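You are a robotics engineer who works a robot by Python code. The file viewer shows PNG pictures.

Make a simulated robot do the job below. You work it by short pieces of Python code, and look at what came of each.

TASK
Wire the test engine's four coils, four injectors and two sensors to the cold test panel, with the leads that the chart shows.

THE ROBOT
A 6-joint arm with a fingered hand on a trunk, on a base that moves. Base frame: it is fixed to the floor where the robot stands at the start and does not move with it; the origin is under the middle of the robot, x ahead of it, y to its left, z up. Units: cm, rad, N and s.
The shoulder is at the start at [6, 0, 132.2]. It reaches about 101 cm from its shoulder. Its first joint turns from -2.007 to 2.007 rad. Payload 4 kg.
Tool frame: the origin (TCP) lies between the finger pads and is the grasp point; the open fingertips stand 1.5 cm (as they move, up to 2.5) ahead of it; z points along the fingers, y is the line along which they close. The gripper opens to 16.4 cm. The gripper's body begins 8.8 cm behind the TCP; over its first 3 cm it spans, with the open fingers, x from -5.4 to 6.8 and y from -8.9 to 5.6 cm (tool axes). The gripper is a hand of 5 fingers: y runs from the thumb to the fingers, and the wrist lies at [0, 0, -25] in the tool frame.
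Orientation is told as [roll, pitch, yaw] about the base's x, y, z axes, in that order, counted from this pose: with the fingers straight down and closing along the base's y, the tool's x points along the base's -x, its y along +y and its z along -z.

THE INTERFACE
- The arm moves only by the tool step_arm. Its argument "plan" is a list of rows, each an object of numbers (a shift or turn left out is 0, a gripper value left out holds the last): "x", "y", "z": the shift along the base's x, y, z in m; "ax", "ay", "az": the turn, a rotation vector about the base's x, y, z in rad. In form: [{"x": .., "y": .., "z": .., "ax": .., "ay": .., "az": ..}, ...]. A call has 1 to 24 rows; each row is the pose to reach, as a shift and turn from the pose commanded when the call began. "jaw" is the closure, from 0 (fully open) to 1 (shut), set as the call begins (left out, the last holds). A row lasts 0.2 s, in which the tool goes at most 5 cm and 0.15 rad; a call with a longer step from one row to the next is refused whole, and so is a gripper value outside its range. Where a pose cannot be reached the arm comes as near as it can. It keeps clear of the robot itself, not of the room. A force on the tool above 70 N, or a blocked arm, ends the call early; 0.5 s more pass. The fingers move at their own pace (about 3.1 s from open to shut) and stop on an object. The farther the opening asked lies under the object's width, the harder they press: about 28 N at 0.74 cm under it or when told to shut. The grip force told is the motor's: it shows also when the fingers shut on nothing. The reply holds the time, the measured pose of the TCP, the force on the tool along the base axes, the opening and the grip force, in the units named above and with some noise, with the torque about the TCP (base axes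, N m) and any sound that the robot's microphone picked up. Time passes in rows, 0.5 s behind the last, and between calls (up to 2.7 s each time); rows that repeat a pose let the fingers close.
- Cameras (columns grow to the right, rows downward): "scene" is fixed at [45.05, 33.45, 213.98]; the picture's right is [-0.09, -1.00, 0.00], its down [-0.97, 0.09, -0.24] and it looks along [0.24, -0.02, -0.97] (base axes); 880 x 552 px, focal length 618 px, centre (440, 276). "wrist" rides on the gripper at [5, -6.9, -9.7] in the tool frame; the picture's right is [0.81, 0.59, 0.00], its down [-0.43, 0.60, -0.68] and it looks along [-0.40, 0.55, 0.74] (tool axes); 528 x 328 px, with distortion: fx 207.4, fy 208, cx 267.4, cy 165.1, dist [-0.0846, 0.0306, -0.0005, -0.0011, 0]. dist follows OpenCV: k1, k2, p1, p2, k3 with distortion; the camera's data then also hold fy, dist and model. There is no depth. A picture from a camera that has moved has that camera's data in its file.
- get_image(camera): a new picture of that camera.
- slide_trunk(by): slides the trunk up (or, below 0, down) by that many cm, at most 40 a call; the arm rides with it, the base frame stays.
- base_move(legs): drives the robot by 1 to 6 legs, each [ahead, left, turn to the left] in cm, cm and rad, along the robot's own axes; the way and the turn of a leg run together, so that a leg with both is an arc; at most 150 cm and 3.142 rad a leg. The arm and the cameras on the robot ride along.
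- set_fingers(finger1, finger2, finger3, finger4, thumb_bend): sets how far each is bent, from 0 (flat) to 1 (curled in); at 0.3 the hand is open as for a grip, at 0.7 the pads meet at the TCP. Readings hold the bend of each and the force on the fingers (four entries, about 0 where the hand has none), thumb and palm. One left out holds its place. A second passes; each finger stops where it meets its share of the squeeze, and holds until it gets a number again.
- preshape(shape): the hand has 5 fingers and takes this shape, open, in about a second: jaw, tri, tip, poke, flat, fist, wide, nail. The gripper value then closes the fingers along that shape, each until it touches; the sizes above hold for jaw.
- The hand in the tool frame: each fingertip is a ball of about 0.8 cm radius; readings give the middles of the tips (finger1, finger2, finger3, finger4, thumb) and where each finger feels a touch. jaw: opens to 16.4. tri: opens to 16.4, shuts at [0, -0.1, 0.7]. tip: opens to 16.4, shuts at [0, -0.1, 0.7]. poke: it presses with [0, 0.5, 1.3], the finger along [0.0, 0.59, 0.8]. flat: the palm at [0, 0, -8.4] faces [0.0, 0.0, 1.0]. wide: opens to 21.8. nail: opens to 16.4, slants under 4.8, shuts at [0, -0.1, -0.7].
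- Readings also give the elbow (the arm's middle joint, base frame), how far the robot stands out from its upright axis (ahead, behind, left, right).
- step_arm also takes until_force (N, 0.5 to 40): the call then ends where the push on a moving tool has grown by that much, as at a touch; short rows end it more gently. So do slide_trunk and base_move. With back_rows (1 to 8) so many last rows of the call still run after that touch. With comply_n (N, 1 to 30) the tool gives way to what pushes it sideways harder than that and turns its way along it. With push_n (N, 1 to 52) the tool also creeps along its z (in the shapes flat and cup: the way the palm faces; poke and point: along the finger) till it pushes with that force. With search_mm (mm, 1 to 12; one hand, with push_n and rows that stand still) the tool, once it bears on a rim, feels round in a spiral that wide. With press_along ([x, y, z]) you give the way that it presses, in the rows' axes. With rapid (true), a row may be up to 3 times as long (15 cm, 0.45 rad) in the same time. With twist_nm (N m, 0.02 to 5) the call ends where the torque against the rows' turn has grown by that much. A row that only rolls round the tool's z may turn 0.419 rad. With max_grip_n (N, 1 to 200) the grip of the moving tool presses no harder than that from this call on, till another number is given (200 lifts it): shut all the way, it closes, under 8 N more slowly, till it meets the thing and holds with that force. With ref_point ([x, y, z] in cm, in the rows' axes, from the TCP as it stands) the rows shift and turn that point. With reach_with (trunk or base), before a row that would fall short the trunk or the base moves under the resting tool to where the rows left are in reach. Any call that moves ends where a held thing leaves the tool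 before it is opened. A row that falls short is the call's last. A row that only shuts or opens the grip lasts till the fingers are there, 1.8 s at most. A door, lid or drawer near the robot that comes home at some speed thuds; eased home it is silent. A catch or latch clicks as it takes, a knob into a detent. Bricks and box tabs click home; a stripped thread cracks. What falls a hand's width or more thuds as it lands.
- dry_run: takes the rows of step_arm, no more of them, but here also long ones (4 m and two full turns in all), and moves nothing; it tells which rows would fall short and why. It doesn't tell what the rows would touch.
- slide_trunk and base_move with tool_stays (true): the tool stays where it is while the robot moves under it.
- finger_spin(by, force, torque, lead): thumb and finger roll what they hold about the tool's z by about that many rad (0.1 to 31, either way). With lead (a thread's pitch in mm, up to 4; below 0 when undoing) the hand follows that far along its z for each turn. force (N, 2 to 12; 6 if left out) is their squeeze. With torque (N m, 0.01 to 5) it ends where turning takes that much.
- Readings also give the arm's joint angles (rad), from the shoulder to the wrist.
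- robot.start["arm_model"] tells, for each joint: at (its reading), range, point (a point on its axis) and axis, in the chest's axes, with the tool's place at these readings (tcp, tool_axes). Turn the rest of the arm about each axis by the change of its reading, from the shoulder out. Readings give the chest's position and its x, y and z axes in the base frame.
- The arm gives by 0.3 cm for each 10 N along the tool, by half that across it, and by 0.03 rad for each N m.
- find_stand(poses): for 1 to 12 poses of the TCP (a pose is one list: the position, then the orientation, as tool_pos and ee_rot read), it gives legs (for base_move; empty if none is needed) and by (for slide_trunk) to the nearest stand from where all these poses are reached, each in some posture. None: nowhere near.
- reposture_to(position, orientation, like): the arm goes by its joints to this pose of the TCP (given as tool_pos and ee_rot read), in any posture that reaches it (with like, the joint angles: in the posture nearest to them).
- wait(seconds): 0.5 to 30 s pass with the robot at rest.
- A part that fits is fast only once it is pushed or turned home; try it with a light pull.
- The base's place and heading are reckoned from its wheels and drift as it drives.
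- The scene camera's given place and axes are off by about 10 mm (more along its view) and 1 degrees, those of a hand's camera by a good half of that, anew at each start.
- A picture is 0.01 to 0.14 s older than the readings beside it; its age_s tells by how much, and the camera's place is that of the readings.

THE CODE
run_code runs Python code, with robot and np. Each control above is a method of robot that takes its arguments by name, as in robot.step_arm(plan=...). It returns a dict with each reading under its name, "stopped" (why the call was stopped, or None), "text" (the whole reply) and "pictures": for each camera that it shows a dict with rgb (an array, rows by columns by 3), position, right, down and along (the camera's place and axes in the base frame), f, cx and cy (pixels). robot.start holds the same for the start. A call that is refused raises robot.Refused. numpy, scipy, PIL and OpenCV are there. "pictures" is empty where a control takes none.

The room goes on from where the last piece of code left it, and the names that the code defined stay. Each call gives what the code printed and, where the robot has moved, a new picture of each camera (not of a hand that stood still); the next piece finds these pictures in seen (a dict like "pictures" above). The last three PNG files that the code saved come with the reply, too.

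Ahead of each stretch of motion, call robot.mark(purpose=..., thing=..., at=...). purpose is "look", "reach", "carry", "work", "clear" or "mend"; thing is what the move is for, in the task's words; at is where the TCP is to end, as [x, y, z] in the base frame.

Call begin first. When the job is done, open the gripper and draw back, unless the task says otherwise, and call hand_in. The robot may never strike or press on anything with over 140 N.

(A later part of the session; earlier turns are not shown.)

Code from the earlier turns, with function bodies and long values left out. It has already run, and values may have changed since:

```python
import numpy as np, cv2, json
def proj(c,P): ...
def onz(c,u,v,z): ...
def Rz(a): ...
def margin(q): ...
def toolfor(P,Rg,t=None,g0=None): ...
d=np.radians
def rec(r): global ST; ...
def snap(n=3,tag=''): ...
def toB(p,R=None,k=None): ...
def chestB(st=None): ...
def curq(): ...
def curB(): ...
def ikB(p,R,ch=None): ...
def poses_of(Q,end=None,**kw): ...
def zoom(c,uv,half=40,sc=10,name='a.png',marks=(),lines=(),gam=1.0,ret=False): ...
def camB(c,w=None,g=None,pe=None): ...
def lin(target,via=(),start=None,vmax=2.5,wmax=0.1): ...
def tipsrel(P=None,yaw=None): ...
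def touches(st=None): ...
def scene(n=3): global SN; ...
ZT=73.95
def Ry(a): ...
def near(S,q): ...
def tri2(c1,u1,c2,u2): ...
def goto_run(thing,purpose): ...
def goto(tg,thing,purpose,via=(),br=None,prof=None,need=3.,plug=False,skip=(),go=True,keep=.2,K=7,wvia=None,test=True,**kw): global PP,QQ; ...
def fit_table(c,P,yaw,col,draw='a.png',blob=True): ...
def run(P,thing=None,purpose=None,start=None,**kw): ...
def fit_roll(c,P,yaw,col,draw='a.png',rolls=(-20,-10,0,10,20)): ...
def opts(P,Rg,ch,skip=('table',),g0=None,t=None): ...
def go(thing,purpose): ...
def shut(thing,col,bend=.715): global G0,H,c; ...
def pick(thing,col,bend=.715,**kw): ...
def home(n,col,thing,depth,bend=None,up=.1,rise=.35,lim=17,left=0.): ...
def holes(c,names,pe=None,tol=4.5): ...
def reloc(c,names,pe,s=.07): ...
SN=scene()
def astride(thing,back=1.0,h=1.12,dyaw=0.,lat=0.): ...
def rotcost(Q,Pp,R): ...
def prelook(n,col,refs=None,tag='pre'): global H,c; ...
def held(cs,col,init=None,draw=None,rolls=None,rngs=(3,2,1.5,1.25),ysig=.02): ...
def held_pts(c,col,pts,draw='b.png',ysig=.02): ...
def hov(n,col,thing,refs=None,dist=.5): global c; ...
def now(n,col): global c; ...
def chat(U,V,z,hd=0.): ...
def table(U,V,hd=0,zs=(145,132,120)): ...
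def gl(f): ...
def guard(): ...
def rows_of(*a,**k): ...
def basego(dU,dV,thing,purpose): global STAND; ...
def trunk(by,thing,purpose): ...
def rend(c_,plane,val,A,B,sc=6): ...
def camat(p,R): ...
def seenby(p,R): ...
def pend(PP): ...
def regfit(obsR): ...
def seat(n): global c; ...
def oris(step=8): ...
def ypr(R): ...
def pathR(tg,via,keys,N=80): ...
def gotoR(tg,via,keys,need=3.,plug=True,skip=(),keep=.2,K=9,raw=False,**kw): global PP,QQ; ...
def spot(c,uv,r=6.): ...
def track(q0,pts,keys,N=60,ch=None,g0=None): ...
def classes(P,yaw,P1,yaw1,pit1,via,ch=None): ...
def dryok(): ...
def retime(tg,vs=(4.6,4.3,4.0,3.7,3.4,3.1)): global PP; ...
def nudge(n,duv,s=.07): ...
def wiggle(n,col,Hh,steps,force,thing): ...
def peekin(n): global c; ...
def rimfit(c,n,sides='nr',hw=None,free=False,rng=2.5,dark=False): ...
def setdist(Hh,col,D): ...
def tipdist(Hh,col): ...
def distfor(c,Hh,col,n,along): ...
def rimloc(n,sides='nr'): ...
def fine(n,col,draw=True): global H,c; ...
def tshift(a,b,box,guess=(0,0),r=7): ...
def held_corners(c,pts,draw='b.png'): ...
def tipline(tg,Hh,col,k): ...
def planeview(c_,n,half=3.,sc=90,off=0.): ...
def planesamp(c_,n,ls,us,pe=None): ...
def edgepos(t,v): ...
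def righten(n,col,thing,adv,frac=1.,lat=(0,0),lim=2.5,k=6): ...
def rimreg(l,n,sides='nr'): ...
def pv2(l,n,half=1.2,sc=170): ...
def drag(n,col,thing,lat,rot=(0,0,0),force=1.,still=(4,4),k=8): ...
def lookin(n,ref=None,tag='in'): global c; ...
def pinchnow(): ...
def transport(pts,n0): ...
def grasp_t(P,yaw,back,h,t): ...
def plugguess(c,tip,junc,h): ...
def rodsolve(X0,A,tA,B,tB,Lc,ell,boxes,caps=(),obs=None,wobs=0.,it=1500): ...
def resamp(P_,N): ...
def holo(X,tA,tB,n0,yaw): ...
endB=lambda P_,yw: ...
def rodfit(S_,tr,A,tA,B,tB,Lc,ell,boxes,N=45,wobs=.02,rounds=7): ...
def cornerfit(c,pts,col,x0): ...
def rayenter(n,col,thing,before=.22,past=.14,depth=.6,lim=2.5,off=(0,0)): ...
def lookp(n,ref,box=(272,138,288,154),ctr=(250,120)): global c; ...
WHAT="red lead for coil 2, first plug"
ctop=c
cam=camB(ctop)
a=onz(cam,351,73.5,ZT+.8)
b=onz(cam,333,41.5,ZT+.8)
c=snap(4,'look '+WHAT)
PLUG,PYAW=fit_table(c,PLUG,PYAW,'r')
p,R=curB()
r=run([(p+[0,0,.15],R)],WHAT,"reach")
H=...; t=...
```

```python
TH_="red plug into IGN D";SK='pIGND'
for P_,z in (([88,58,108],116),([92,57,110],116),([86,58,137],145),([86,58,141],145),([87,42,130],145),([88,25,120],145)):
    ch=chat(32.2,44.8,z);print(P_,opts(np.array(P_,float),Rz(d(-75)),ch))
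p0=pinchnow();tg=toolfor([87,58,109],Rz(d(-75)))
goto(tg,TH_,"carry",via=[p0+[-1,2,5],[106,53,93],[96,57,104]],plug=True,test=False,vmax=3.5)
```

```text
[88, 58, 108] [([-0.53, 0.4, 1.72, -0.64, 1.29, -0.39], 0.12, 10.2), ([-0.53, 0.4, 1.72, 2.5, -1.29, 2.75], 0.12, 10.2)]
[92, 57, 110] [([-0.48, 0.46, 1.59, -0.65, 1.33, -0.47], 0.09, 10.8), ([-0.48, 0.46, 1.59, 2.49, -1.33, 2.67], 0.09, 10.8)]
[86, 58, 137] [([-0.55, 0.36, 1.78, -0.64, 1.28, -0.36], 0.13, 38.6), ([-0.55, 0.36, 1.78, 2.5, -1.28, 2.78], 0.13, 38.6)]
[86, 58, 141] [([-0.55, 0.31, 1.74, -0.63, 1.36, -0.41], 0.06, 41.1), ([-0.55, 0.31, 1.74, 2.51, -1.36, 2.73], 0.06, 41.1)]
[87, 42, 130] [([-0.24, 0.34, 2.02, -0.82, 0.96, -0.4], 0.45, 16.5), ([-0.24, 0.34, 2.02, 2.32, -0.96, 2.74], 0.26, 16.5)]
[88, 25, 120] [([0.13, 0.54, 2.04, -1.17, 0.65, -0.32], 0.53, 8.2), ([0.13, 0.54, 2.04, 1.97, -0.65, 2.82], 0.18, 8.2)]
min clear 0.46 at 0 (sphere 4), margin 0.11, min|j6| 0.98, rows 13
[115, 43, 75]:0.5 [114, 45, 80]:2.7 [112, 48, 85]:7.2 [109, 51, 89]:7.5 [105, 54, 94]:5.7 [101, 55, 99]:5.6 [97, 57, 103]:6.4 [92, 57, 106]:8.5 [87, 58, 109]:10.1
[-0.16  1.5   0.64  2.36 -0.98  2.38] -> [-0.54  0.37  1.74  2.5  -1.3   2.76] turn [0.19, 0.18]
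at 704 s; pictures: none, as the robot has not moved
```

```python
RU=Rz(d(-72))@Ry(d(-22))
for P_,z in (([87,58,109],116),([86,58,140],145),([87,42,130],145)):
    ch=chat(32.2,44.8,z);print(P_,opts(np.array(P_,float),RU,ch))
tg=toolfor([87,58,109],RU)
goto(tg,TH_,"carry",via=[p0+[-1,2,5],[106,52,93],[96,56,104]],plug=True,test=False,vmax=3.5)
```

```text
[87, 58, 109] []
[86, 58, 140] []
[87, 42, 130] [([-0.39, 0.47, 2.06, -1.17, 1.18, -0.03], 0.23, 16.6)]
min clear 0.46 at 0 (sphere 4), margin -0.07, min|j6| 0.98, rows 13
[115, 43, 75]:0.5 [114, 45, 80]:2.6 [112, 47, 85]:7.2 [109, 50, 89]:6.1 [105, 53, 95]:3.6 [101, 55, 100]:3.0 [97, 56, 103]:3.1 [95, 55, 106]:4.5 [87, 58, 109]:6.7
[-0.16  1.5   0.64  2.36 -0.98  2.38] -> [-0.67  0.5   1.75  2.21 -1.49  2.96] turn [0.54, 0.4]
at 704 s; pictures: none, as the robot has not moved
```

```python
RU=Rz(d(-63))@Ry(d(7))
for P_,z in (([87,58,109],116),([86,58,140],145),([87,42,130],145)):
    ch=chat(32.2,44.8,z);print(P_,opts(np.array(P_,float),RU,ch))
tg=toolfor([87,58,109],RU)
goto(tg,TH_,"carry",via=[p0+[-1,2,5],[106,52,93],[96,56,104]],plug=True,test=False,vmax=3.5)
```

```text
[87, 58, 109] [([-0.5, 0.26, 1.85, -0.58, 1.13, -0.62], 0.28, 12.2), ([-0.5, 0.26, 1.85, 2.56, -1.13, 2.52], 0.28, 12.2)]
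[86, 58, 140] [([-0.51, 0.22, 1.85, -0.57, 1.17, -0.63], 0.25, 40.6), ([-0.51, 0.22, 1.85, 2.57, -1.17, 2.51], 0.25, 40.6)]
[87, 42, 130] [([-0.18, 0.25, 2.1, -0.74, 0.79, -0.69], 0.47, 17.0), ([-0.18, 0.25, 2.1, 2.4, -0.79, 2.46], 0.46, 17.0)]
min clear 0.46 at 0 (sphere 4), margin 0.28, min|j6| 0.97, rows 12
[115, 43, 75]:0.5 [114, 45, 80]:2.7 [112, 47, 85]:7.3 [109, 50, 90]:9.7 [105, 53, 94]:8.6 [101, 54, 99]:8.6 [97, 56, 103]:9.6 [92, 57, 107]:11.5 [87, 58, 109]:12.1
[-0.16  1.5   0.64  2.36 -0.98  2.38] -> [-0.5   0.26  1.85  2.56 -1.13  2.53] turn [0.13, 0.13]
at 704 s; pictures: none, as the robot has not moved
```

```python
r=go(TH_,"carry");print(ST['wrist_force'])
c=snap(3,'peel');H=held(c,'r',H,draw='b.png',ysig=.08);scene(3);zoom(SN,(165,320),(120,85),5,'a.png')
```

```text
at [-0.5   0.26  1.86  2.55 -1.12  2.53] off [-0.06 -0.01 -0.2 ] fingers 5.7 5.8 []
[-0.3, -0.2, -0.1]
held: centre [ 0.82  0.2  -0.55] roll,pitch,yaw [ 3.9 -5.4  0.8] tip [ 3.41  0.23 -0.3 ] score 59
at 709 s; pictures: scene, wrist, b.png, a.png
```

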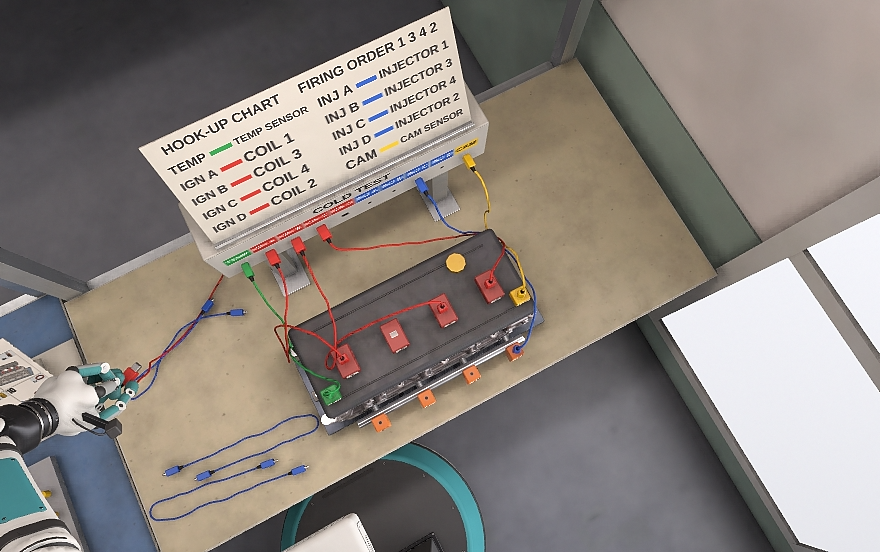

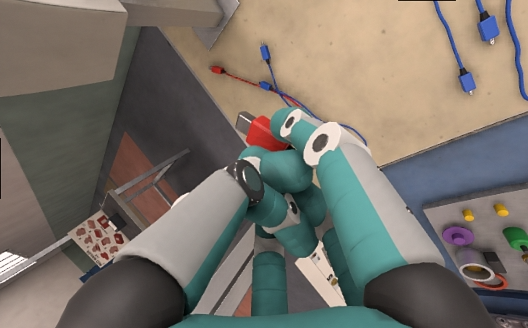

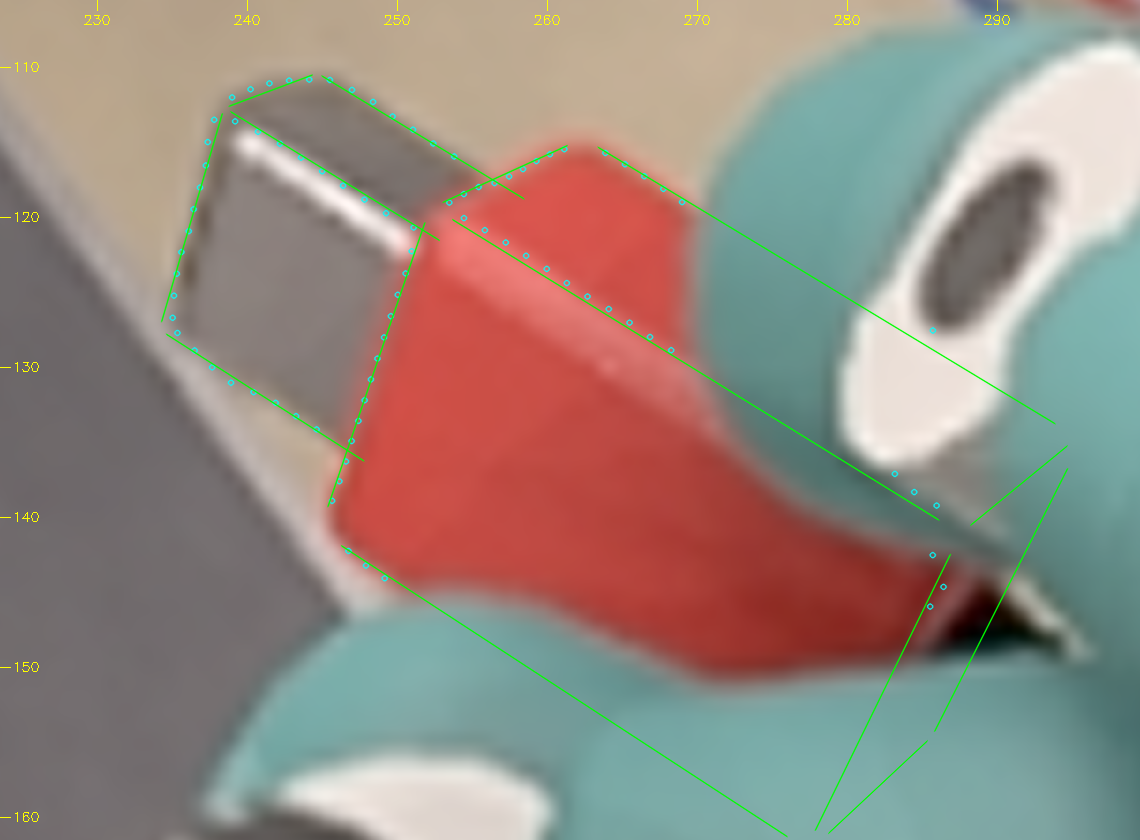

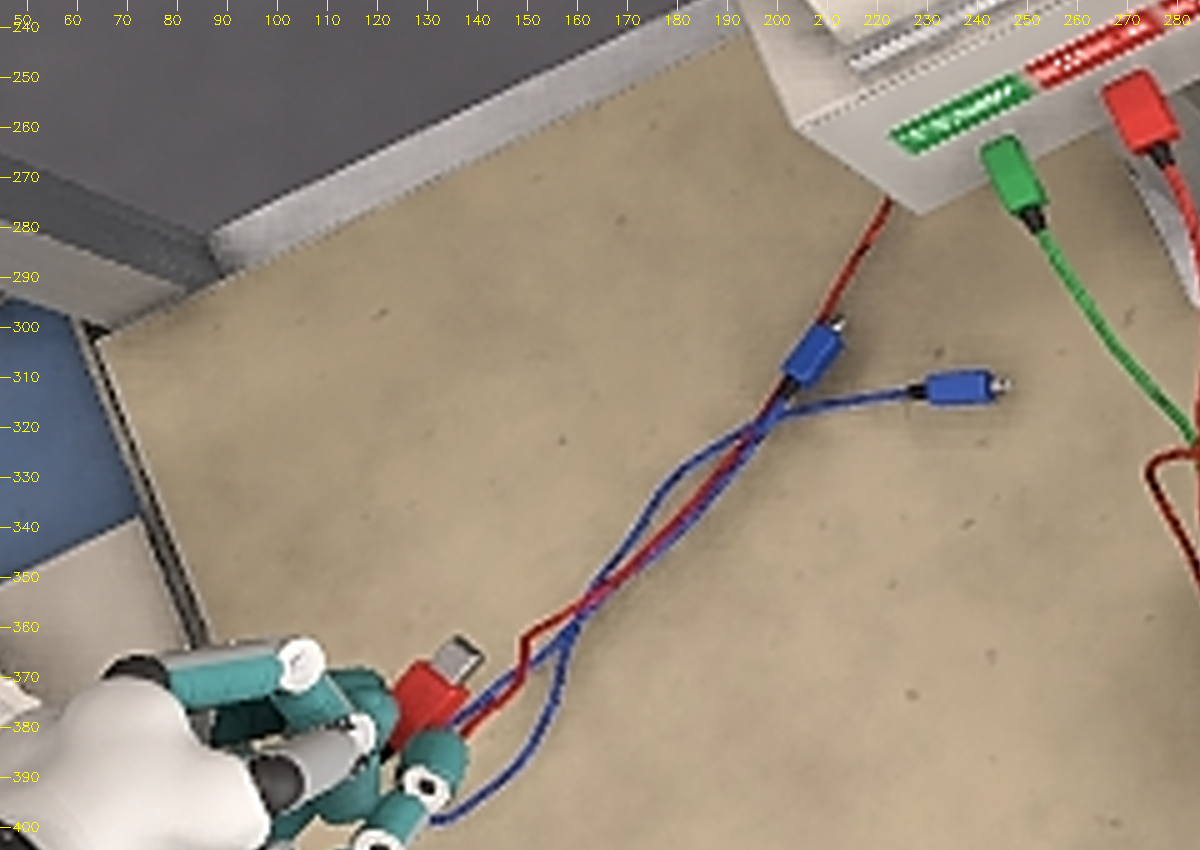

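```python
c=snap(8,'peel');zoom(c,(290,98),(90,62),6,'a.png',gam=.8);scene(8);zoom(SN,(170,355),(55,55),10,'b.png',gam=.8)
cam=camB(c)
print('B red',onz(cam,217,70,ZT+.7).round(1),'blue1',onz(cam,265,85,ZT+.7).round(1),'blue2',onz(cam,265,51,ZT+.7).round(1),'apex',onz(cam,366,143,ZT+.2).round(1),onz(SN,131,399,ZT+.2).round(1))
for w in [(340,126),(360,137),(366,144)]:
    for s in [(156,372),(148,389),(131,399)]:
        P_,e=tri2(cam,w,SN,s);print(w,s,P_.round(1),round(e,2))
```

```text
B red [113.3  36.9  74.6] blue1 [104.4  48.3  74.6] blue2 [99.4 43.  74.6] apex [92.4 72.1 74.2] [92.2 72.6 74.2]
(340, 126) (156, 372) [96.2 66.6 70.9] 0.22
(340, 126) (148, 389) [88.7 62.4 90.5] 1.23
(340, 126) (131, 399) [ 84.1  59.8 104.9] 0.05
(360, 137) (156, 372) [116.5  92.9  -2. ] 0.73
(360, 137) (148, 389) [97.1 74.7 58.4] 1.02
(360, 137) (131, 399) [87.3 65.  92.4] 0.18
(366, 144) (156, 372) [ 167.2  157.  -176.4] 1.46
(366, 144) (148, 389) [107.4  89.5  21.4] 2.25
(366, 144) (131, 399) [91.1 70.8 78.6] 0.18
at 709 s; pictures: a.png, b.png
```

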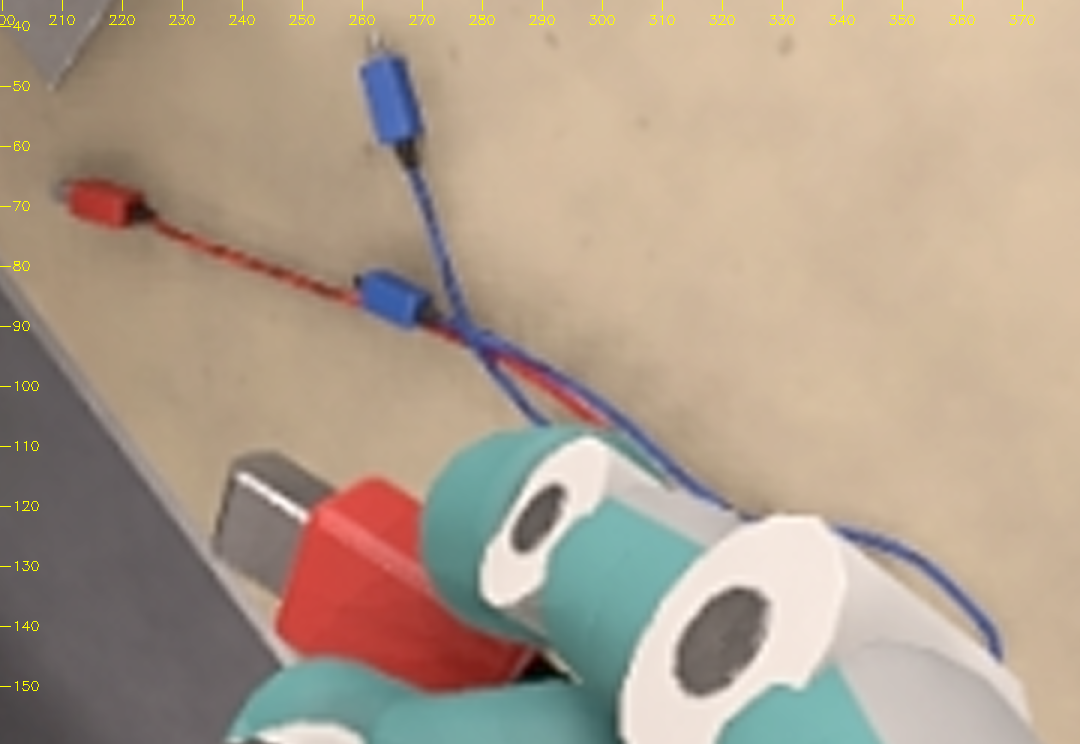

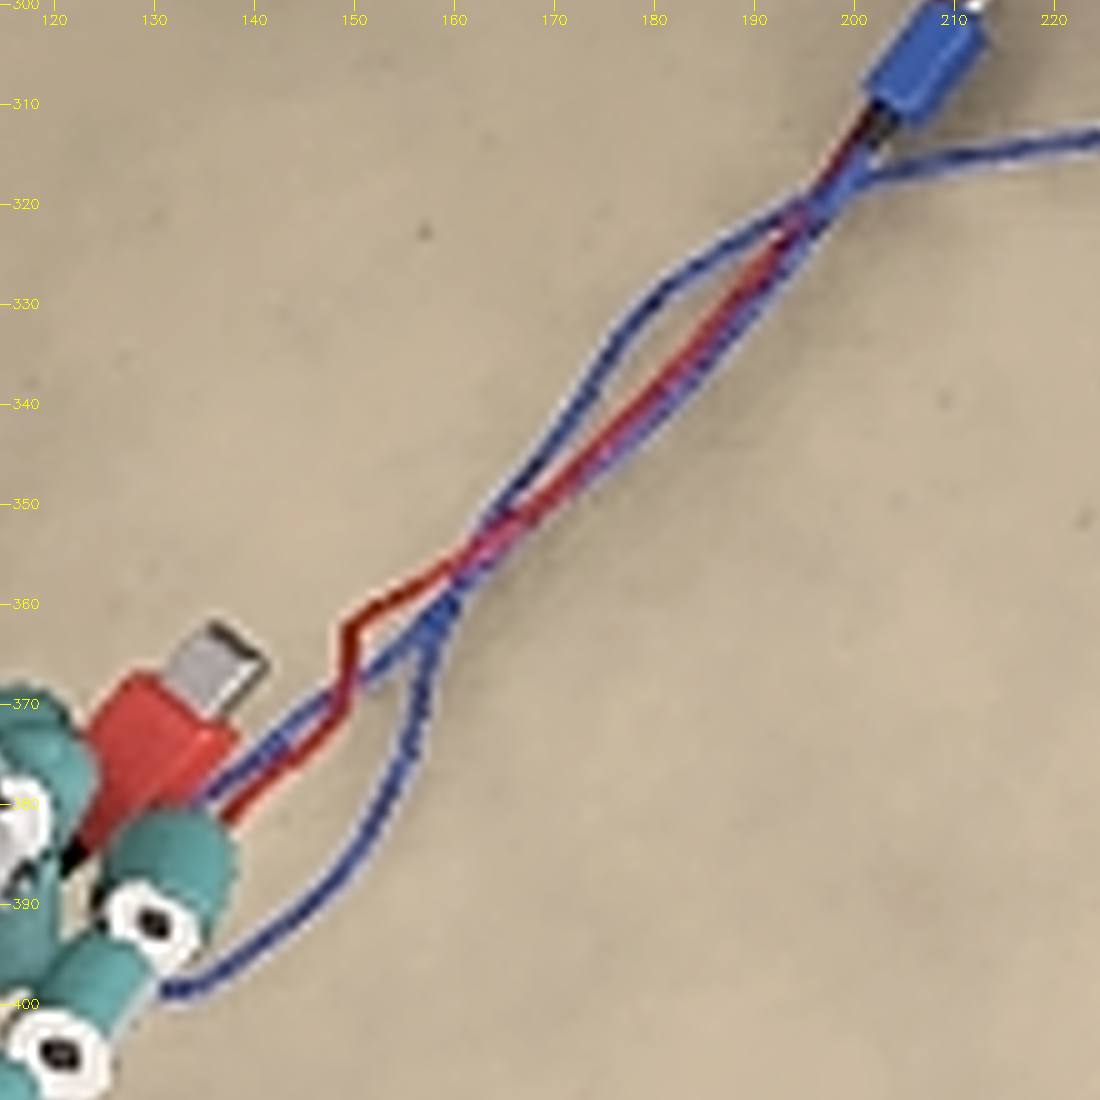

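```python
r=trunk(145-chestB()[0][2],TH_,"carry");print(pinchnow().round(1),ST['wrist_force'])
c=snap(6,'hang');zoom(c,(290,108),(100,75),5,'a.png',gam=.8);scene(6);zoom(SN,(140,380),(130,110),4,'b.png',gam=.8)
```

```text
chest [ 32.1  44.9 144.9] None [5.7, 5.8] []
[ 86.9  58.1 137.5] [0.3, 0.5, -0.3]
at 714 s; pictures: scene, wrist, a.png, b.png
```

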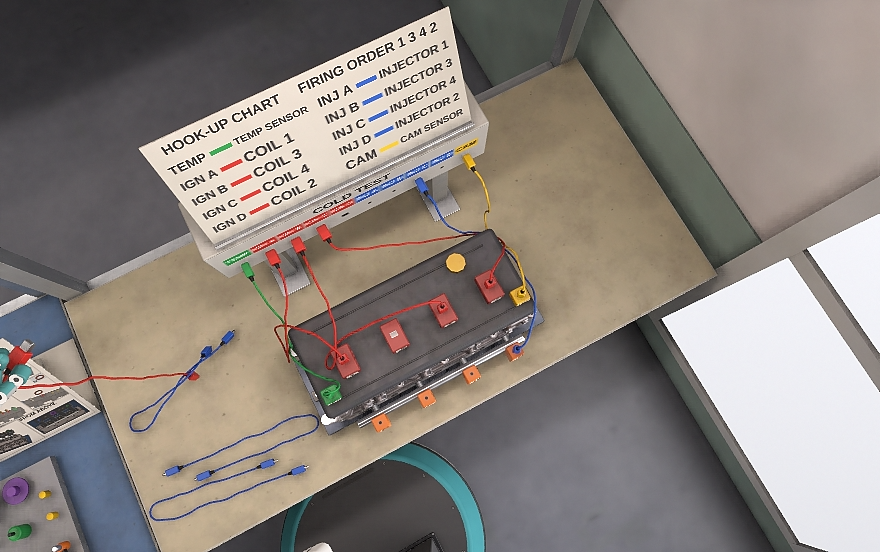

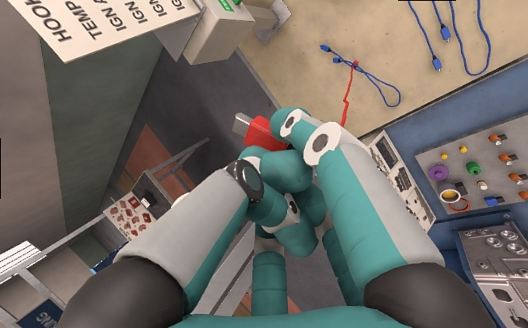

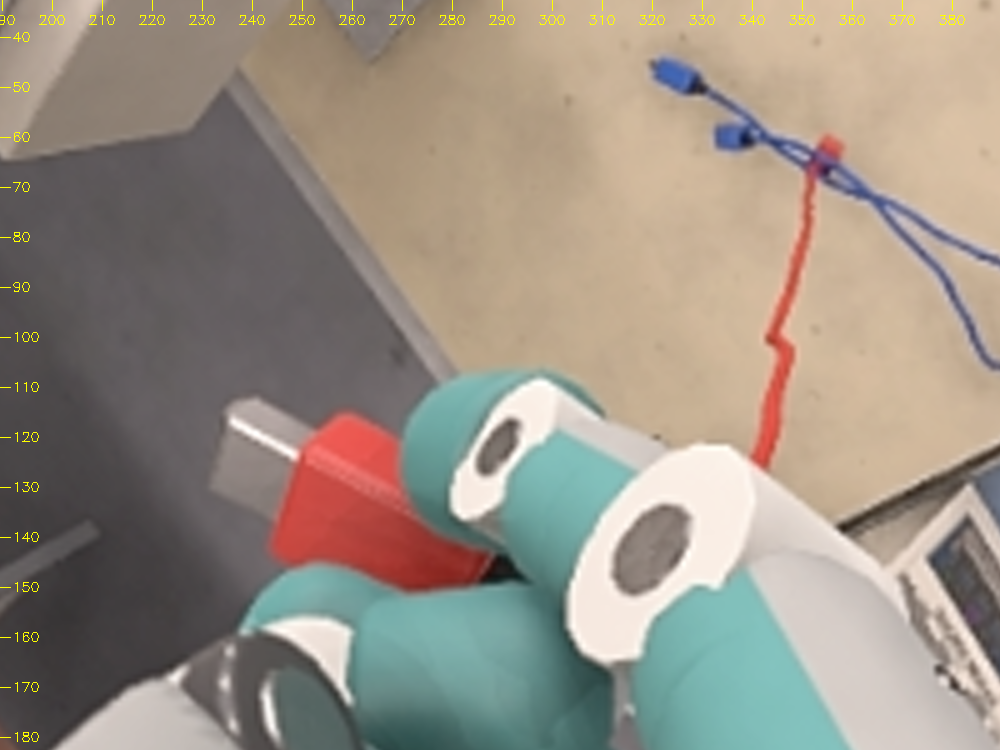

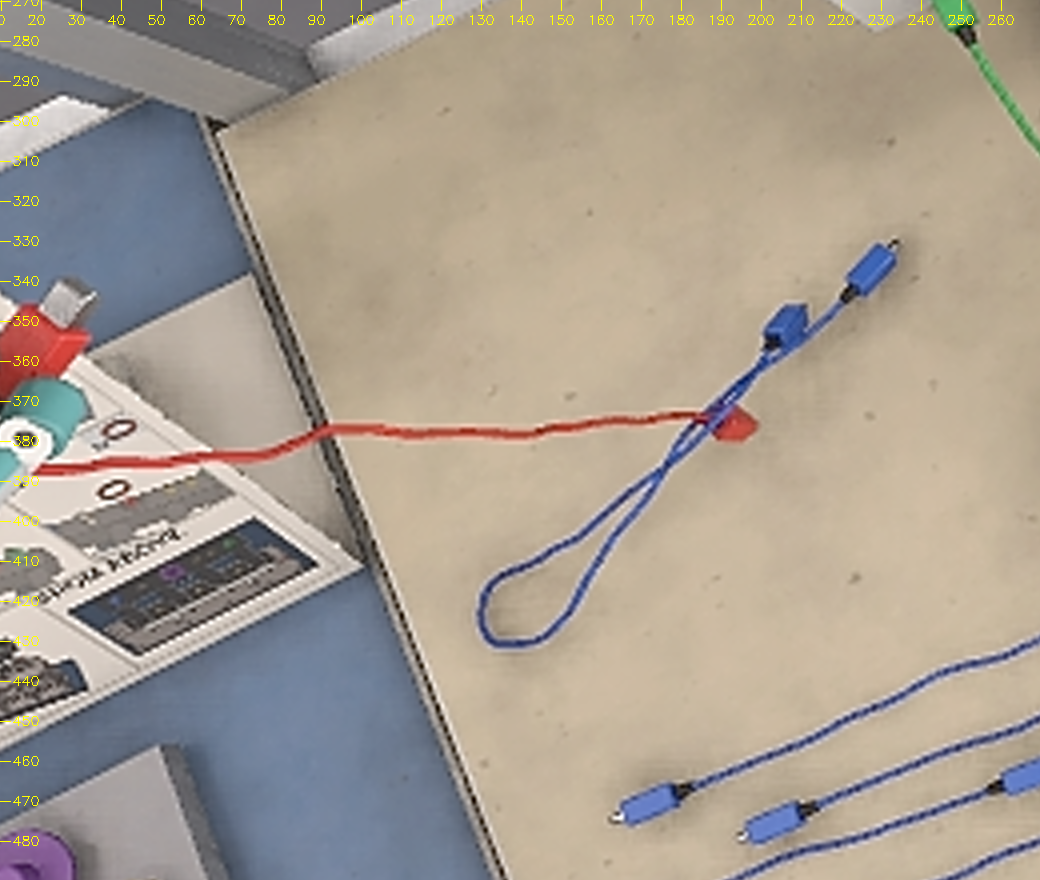

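```python
c=snap(12,'hang');scene(12);cam=camB(c)
for nm,w,s in [('red B',(355.5,62.5),(194,376)),('blue1',(336.5,60),(206.5,351)),('blue2',(325,47.7),(227.5,337)),('kink',(345,101),(91,377.5)),('apex',(400,100),(133,428))]:
    P_,e=tri2(cam,w,SN,s);print(nm,P_.round(1),round(e,2))
zoom(c,(350,63),(24,16),22,'a.png',gam=.8);zoom(SN,(194,370),(26,26),18,'b.png',gam=.8)
H=held(c,'r',H,ysig=.08)
```

```text
red B [89.3 56.7 78.4] 0.19
blue1 [93.6 52.6 76.7] 0.18
blue2 [94.6 47.3 75.8] 0.2
kink [ 88.1  60.7 113.8] 0.18
apex [84.9 72.7 78.5] 0.34
held: centre [ 0.94  0.2  -0.6 ] roll,pitch,yaw [  2.9 -12.8   3.1] tip [ 3.47  0.34 -0.02] score 53
at 714 s; pictures: a.png, b.png
```

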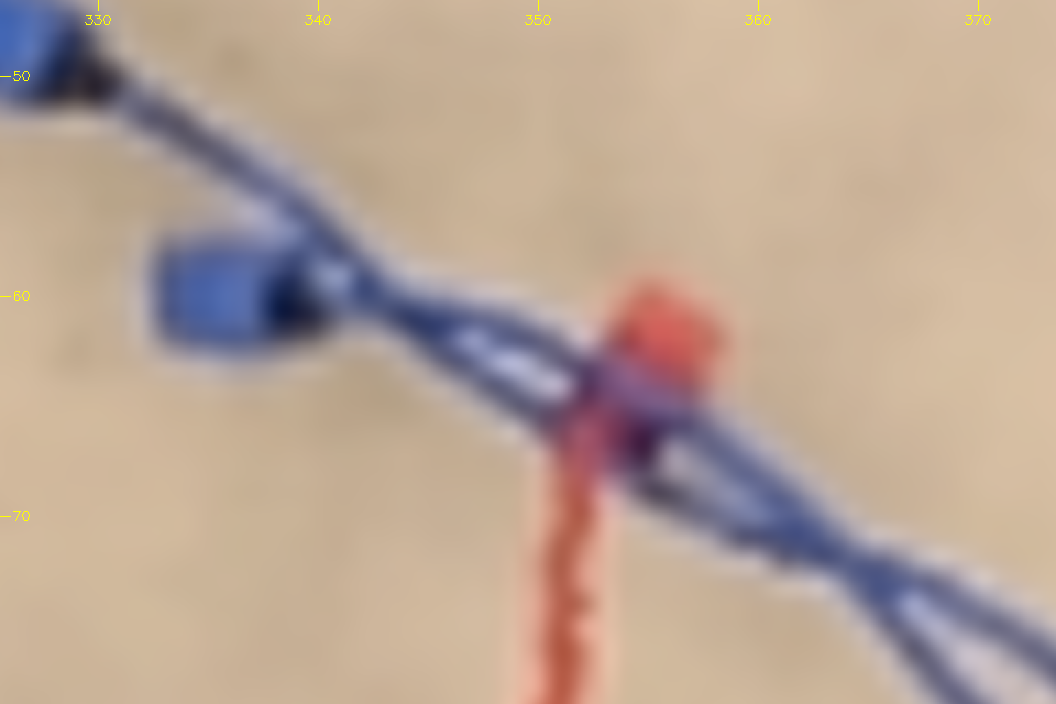

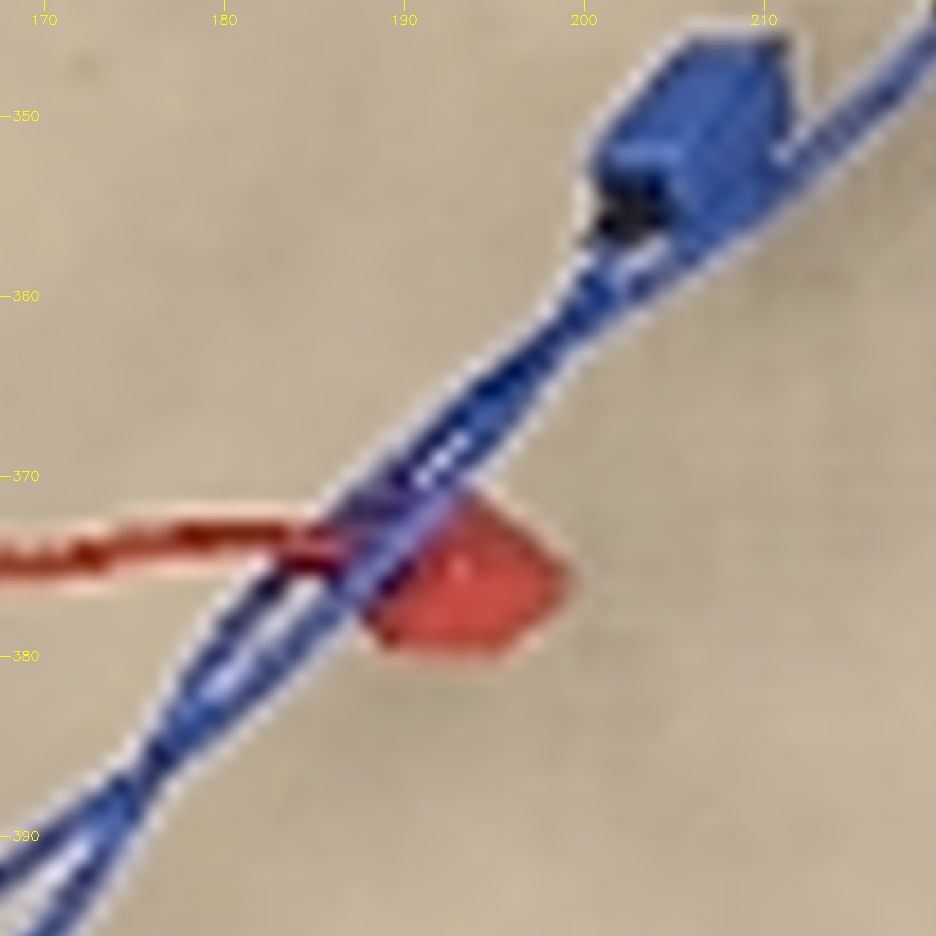

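```python
p0=pinchnow();q0=curq()
for pit in (7,20):
  Q=track(q0,[p0,p0+[0,-1,4]],[(0,-63,7,0),(1,27,pit,0)],N=9);print(pit);print(np.c_[np.linspace(-63,27,10),Q[:,3:],[margin(q) for q in Q]].round(2))
for yw in (0,-20,-40):
    print(yw,[opts(np.array(P_,float),Rz(d(yw)),chestB()) for P_ in ([87,58,140],[88,40,128],[89,25,118],[90,12,108])])
```

```text
7
[[-63.     2.56  -1.12   2.53   0.29]
 [-53.     2.53  -1.03   2.39   0.34]
 [-43.     2.51  -0.93   2.24   0.35]
 [-33.     2.52  -0.84   2.07   0.35]
 [-23.     2.55  -0.74   1.86   0.31]
 [-13.     2.63  -0.65   1.61   0.23]
 [ -3.     2.77  -0.57   1.29   0.09]
 [  7.     2.98  -0.53   0.92  -0.11]
 [ 17.     3.21  -0.53   0.51  -0.35]
 [ 27.     3.42  -0.58   0.13  -0.56]]
20
[[-63.     2.56  -1.12   2.53   0.29]
 [-53.     2.56  -1.03   2.36   0.31]
 [-43.     2.58  -0.94   2.17   0.28]
 [-33.     2.63  -0.86   1.95   0.23]
 [-23.     2.72  -0.79   1.69   0.15]
 [-13.     2.82  -0.75   1.41   0.04]
 [ -3.     2.95  -0.74   1.12  -0.09]
 [  7.     3.07  -0.76   0.82  -0.21]
 [ 17.     3.17  -0.79   0.55  -0.31]
 [ 27.     3.25  -0.85   0.31  -0.38]]
0 [[([-0.36, -0.1, 2.26, -0.56, 0.42, -1.69], 0.22, 40.4), ([-0.36, -0.1, 2.26, 2.58, -0.42, 1.45], 0.22, 40.4)], [([0.16, 0.12, 2.39, 1.76, 0.09, 1.9], 0.17, 15.0), ([0.16, 0.12, 2.39, -1.38, -0.09, -1.25], 0.17, 15.0)], [([0.52, 0.5, 2.21, 2.02, 0.33, 1.31], 0.36, 8.9), ([0.52, 0.5, 2.21, -1.12, -0.33, -1.83], 0.36, 8.9)], [([0.74, 0.88, 1.86, 1.8, 0.43, 1.33], 0.71, 3.2), ([0.74, 0.88, 1.86, -1.34, -0.43, -1.81], 0.71, 3.2)]]
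-20 [[([-0.47, -0.01, 2.17, -0.79, 0.68, -1.12], 0.3, 40.9), ([-0.47, -0.01, 2.17, 2.35, -0.68, 2.02], 0.3, 40.9)], [([0.0, 0.14, 2.38, -1.5, 0.21, -0.72], 0.19, 15.7), ([0.0, 0.14, 2.38, 1.64, -0.21, 2.42], 0.19, 15.7)], [([0.39, 0.48, 2.25, -0.09, -0.24, -2.45], 0.31, 8.1)], [([0.65, 0.84, 1.94, 2.57, 0.32, 0.95], 0.29, 2.9), ([0.65, 0.84, 1.94, -0.57, -0.32, -2.19], 0.62, 2.9)]]
-40 [[([-0.54, 0.11, 2.03, -0.79, 0.94, -0.8], 0.42, 40.9), ([-0.54, 0.11, 2.03, 2.35, -0.94, 2.34], 0.42, 40.9)], [([-0.11, 0.2, 2.28, -1.22, 0.49, -0.62], 0.28, 15.3), ([-0.11, 0.2, 2.28, 1.92, -0.49, 2.52], 0.28, 15.3)], [([0.26, 0.5, 2.22, -2.13, 0.31, 0.0], 0.35, 7.4)], [([0.53, 0.84, 1.95, -2.78, 0.31, 0.43], 0.08, 2.8), ([0.53, 0.84, 1.95, 0.36, -0.31, -2.71], 0.29, 2.8)]]
at 714 s; pictures: none, as the robot has not moved
```

```python
tg=toolfor(p0+[0,-1,4],Rz(d(15))@Ry(d(-10)))
P=lin(tg,wmax=.13);q=curq();mm=[]
for p_ in P: q=near(ikB(*p_),q);mm.append(margin(q))
print(len(P),q.round(2),round(min(mm),2));PP=P;print(dryok())
if min(mm)>.1 and dryok().startswith('every'):
    r=run(P,TH_,"work");print(curq().round(2),r['finger forces'][0:3:2],[l for l in r['text'].split('\n') if 'heard' in l])
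    c=snap(6,'hang 2');scene(6);zoom(SN,(170,380),(70,60),8,'b.png',gam=.8);H=held(c,'r',H,ysig=.08)
```

```text
12 [-0.22 -0.2   2.4  -2.96 -0.12  0.43] -0.1
every row is in reach
at 714 s; pictures: scene, wrist
```

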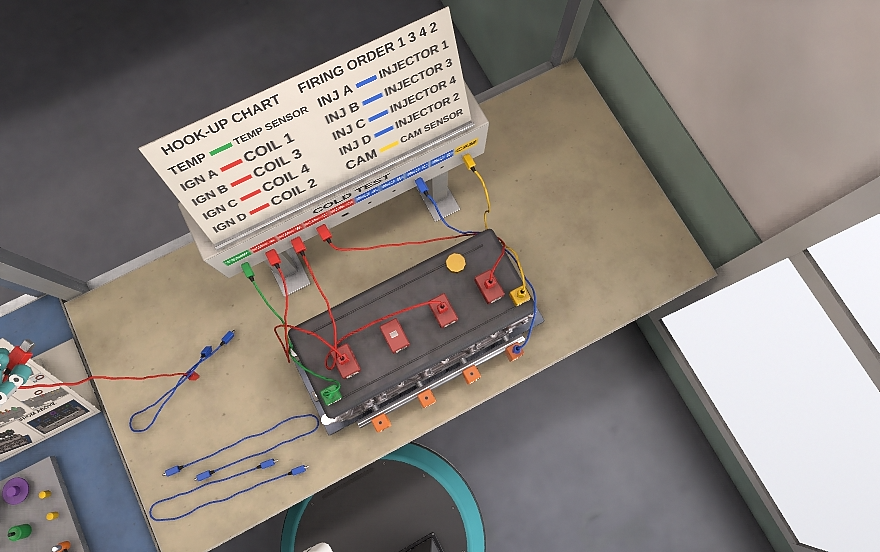

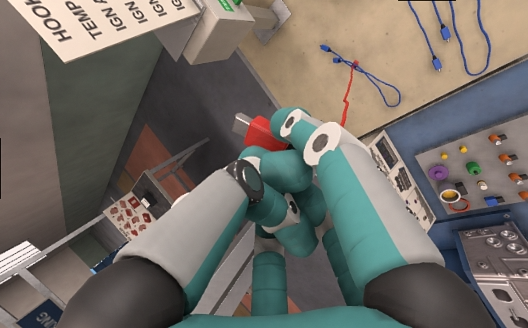

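```python
for yw,pt in ((8,-8),(5,-6),(2,-3)):
    tg=toolfor(p0+[1,-1,4],Rz(d(yw))@Ry(d(pt)));P=lin(tg,wmax=.13);q=curq();mm=[]
    for p_ in P: q=near(ikB(*p_),q);mm.append(margin(q))
    print(yw,len(P),q.round(2),round(min(mm),2))
    if min(mm)>.12 and abs(q[4])>.15: break
PP=P
if min(mm)>.1 and dryok().startswith('every'):
    r=run(P,TH_,"work");print(curq().round(2),r['finger forces'][0:3:2],[l for l in r['text'].split('\n') if 'heard' in l])
    c=snap(6,'hang 2');scene(6);zoom(SN,(170,380),(70,60),8,'b.png',gam=.8);H=held(c,'r',H,ysig=.08)
```

```text
8 11 [-0.28 -0.16  2.35  2.58 -0.2   1.29] 0.15
[-0.28 -0.17  2.35  2.62 -0.22  1.26] [5.8, 5.8] []
held: centre [ 0.87  0.2  -0.34] roll,pitch,yaw [ -0.9 -15.1   2.5] tip [3.38 0.31 0.34] score 63
at 718 s; pictures: scene, wrist, b.png
```

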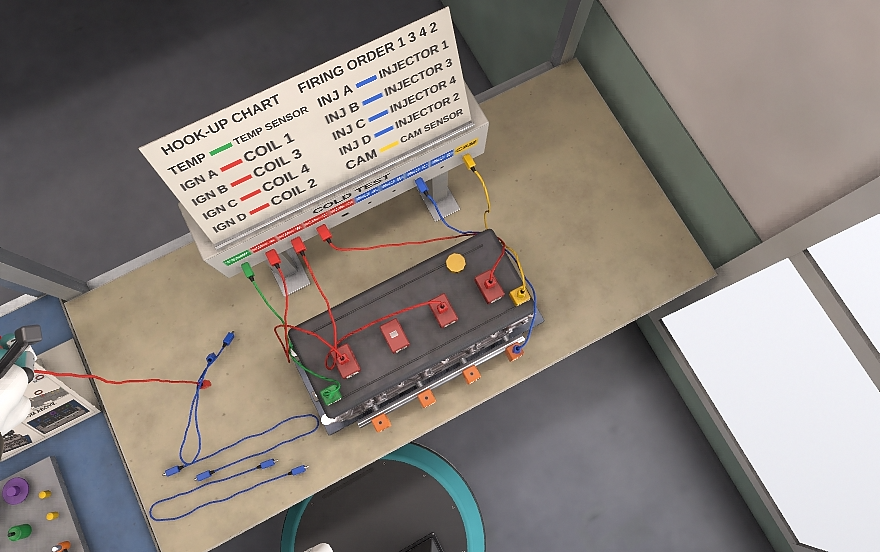

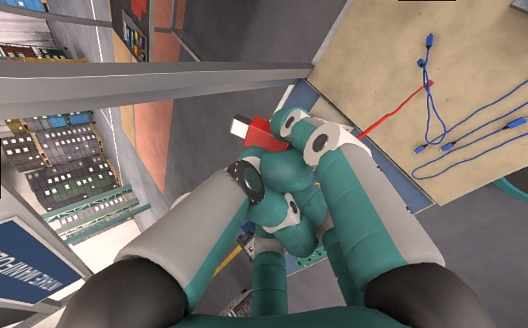

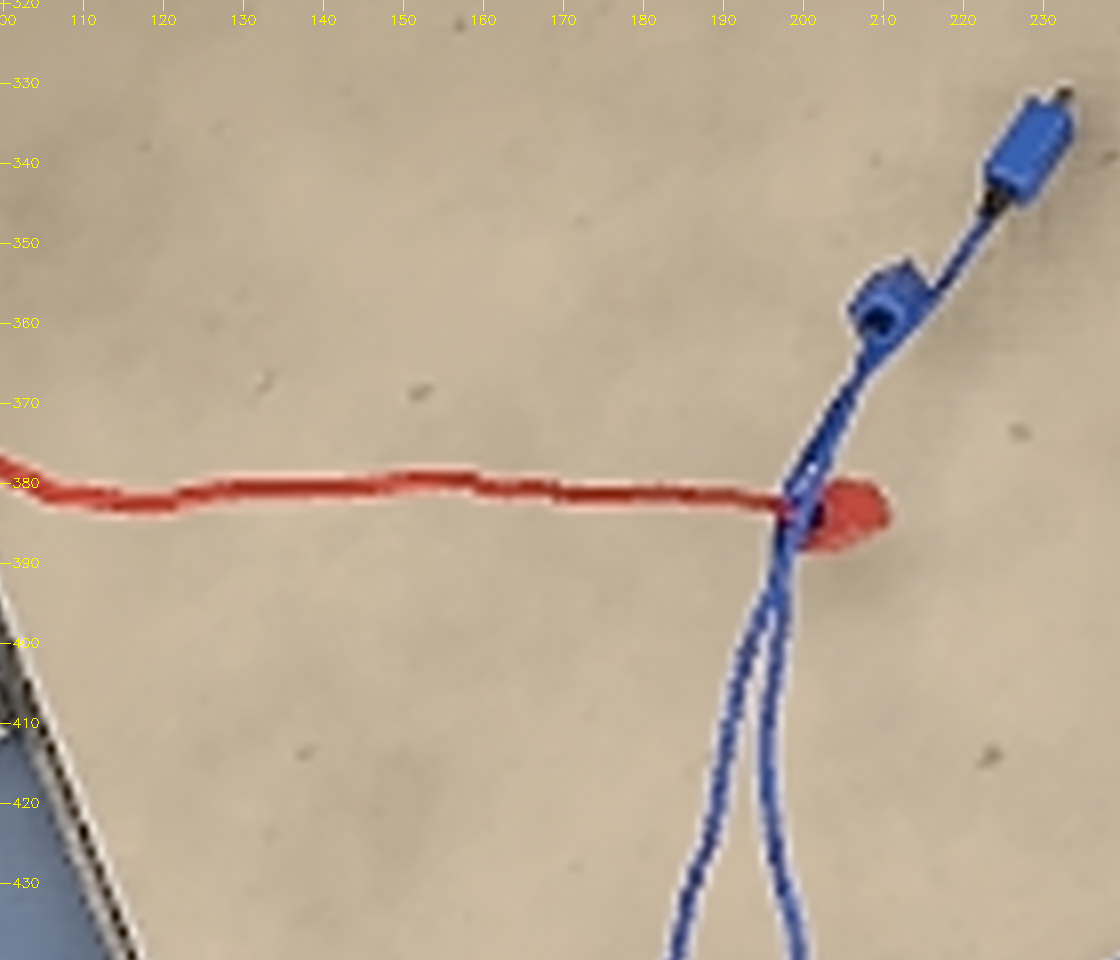

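```python
p0=pinchnow();q0=curq();print(p0.round(1))
Q=track(q0,[p0,[88.5,56.5,139],[88.7,53,134],[88.7,47,128]],[(0,8,-8,0),(.45,-45,3,0),(.7,-56,7,0),(1,-52,8,0)],N=80)
print(Q[::10].round(2),min(margin(q) for q in Q))
tg=toolfor([88.7,47,128],Rz(d(-52))@Ry(d(8)));QQ=Q;PP=poses_of(QQ,end=tg,vmax=2.2);print(len(PP),dryok())
```

```text
[ 87.8  57.  141.8]
[[-0.28 -0.17  2.35  2.62 -0.22  1.26]
 [-0.41 -0.05  2.25  2.21 -0.5   1.98]
 [-0.46  0.07  2.14  2.26 -0.71  2.2 ]
 [-0.45  0.16  2.06  2.33 -0.82  2.32]
 [-0.42  0.22  2.02  2.39 -0.87  2.38]
 [-0.38  0.26  1.99  2.44 -0.89  2.42]
 [-0.34  0.28  2.01  2.45 -0.85  2.43]
 [-0.3   0.3   2.04  2.42 -0.79  2.42]
 [-0.25  0.3   2.08  2.38 -0.7   2.38]] 0.14315999999999998
14 every row is in reach
at 718 s; pictures: scene, wrist
```

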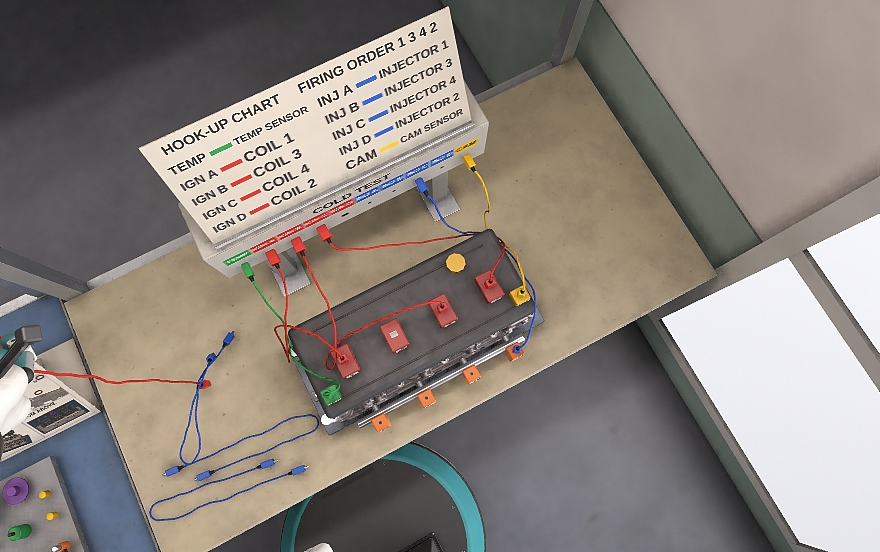

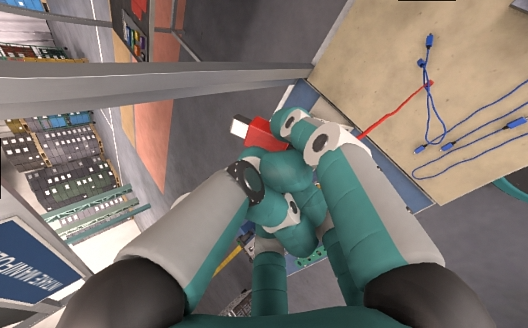

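```python
r=goto_run(TH_,"carry")
c=snap(8,'laid B');scene(8);zoom(SN,(195,375),(65,55),9,'b.png',gam=.8);H=held(c,'r',H,ysig=.08)
cam=camB(c);zoom(c,proj(cam,[88,56,75]),(40,30),14,'a.png',gam=.8)
```

```text
at [-0.26  0.3   2.09  2.37 -0.7   2.38] off [ 0.12 -0.04 -0.07] fingers 5.8 5.9 []
held: centre [ 0.95  0.2  -0.49] roll,pitch,yaw [  2.2 -16.3   3.5] tip [3.44 0.36 0.24] score 56
at 721 s; pictures: scene, wrist, b.png, a.png
```

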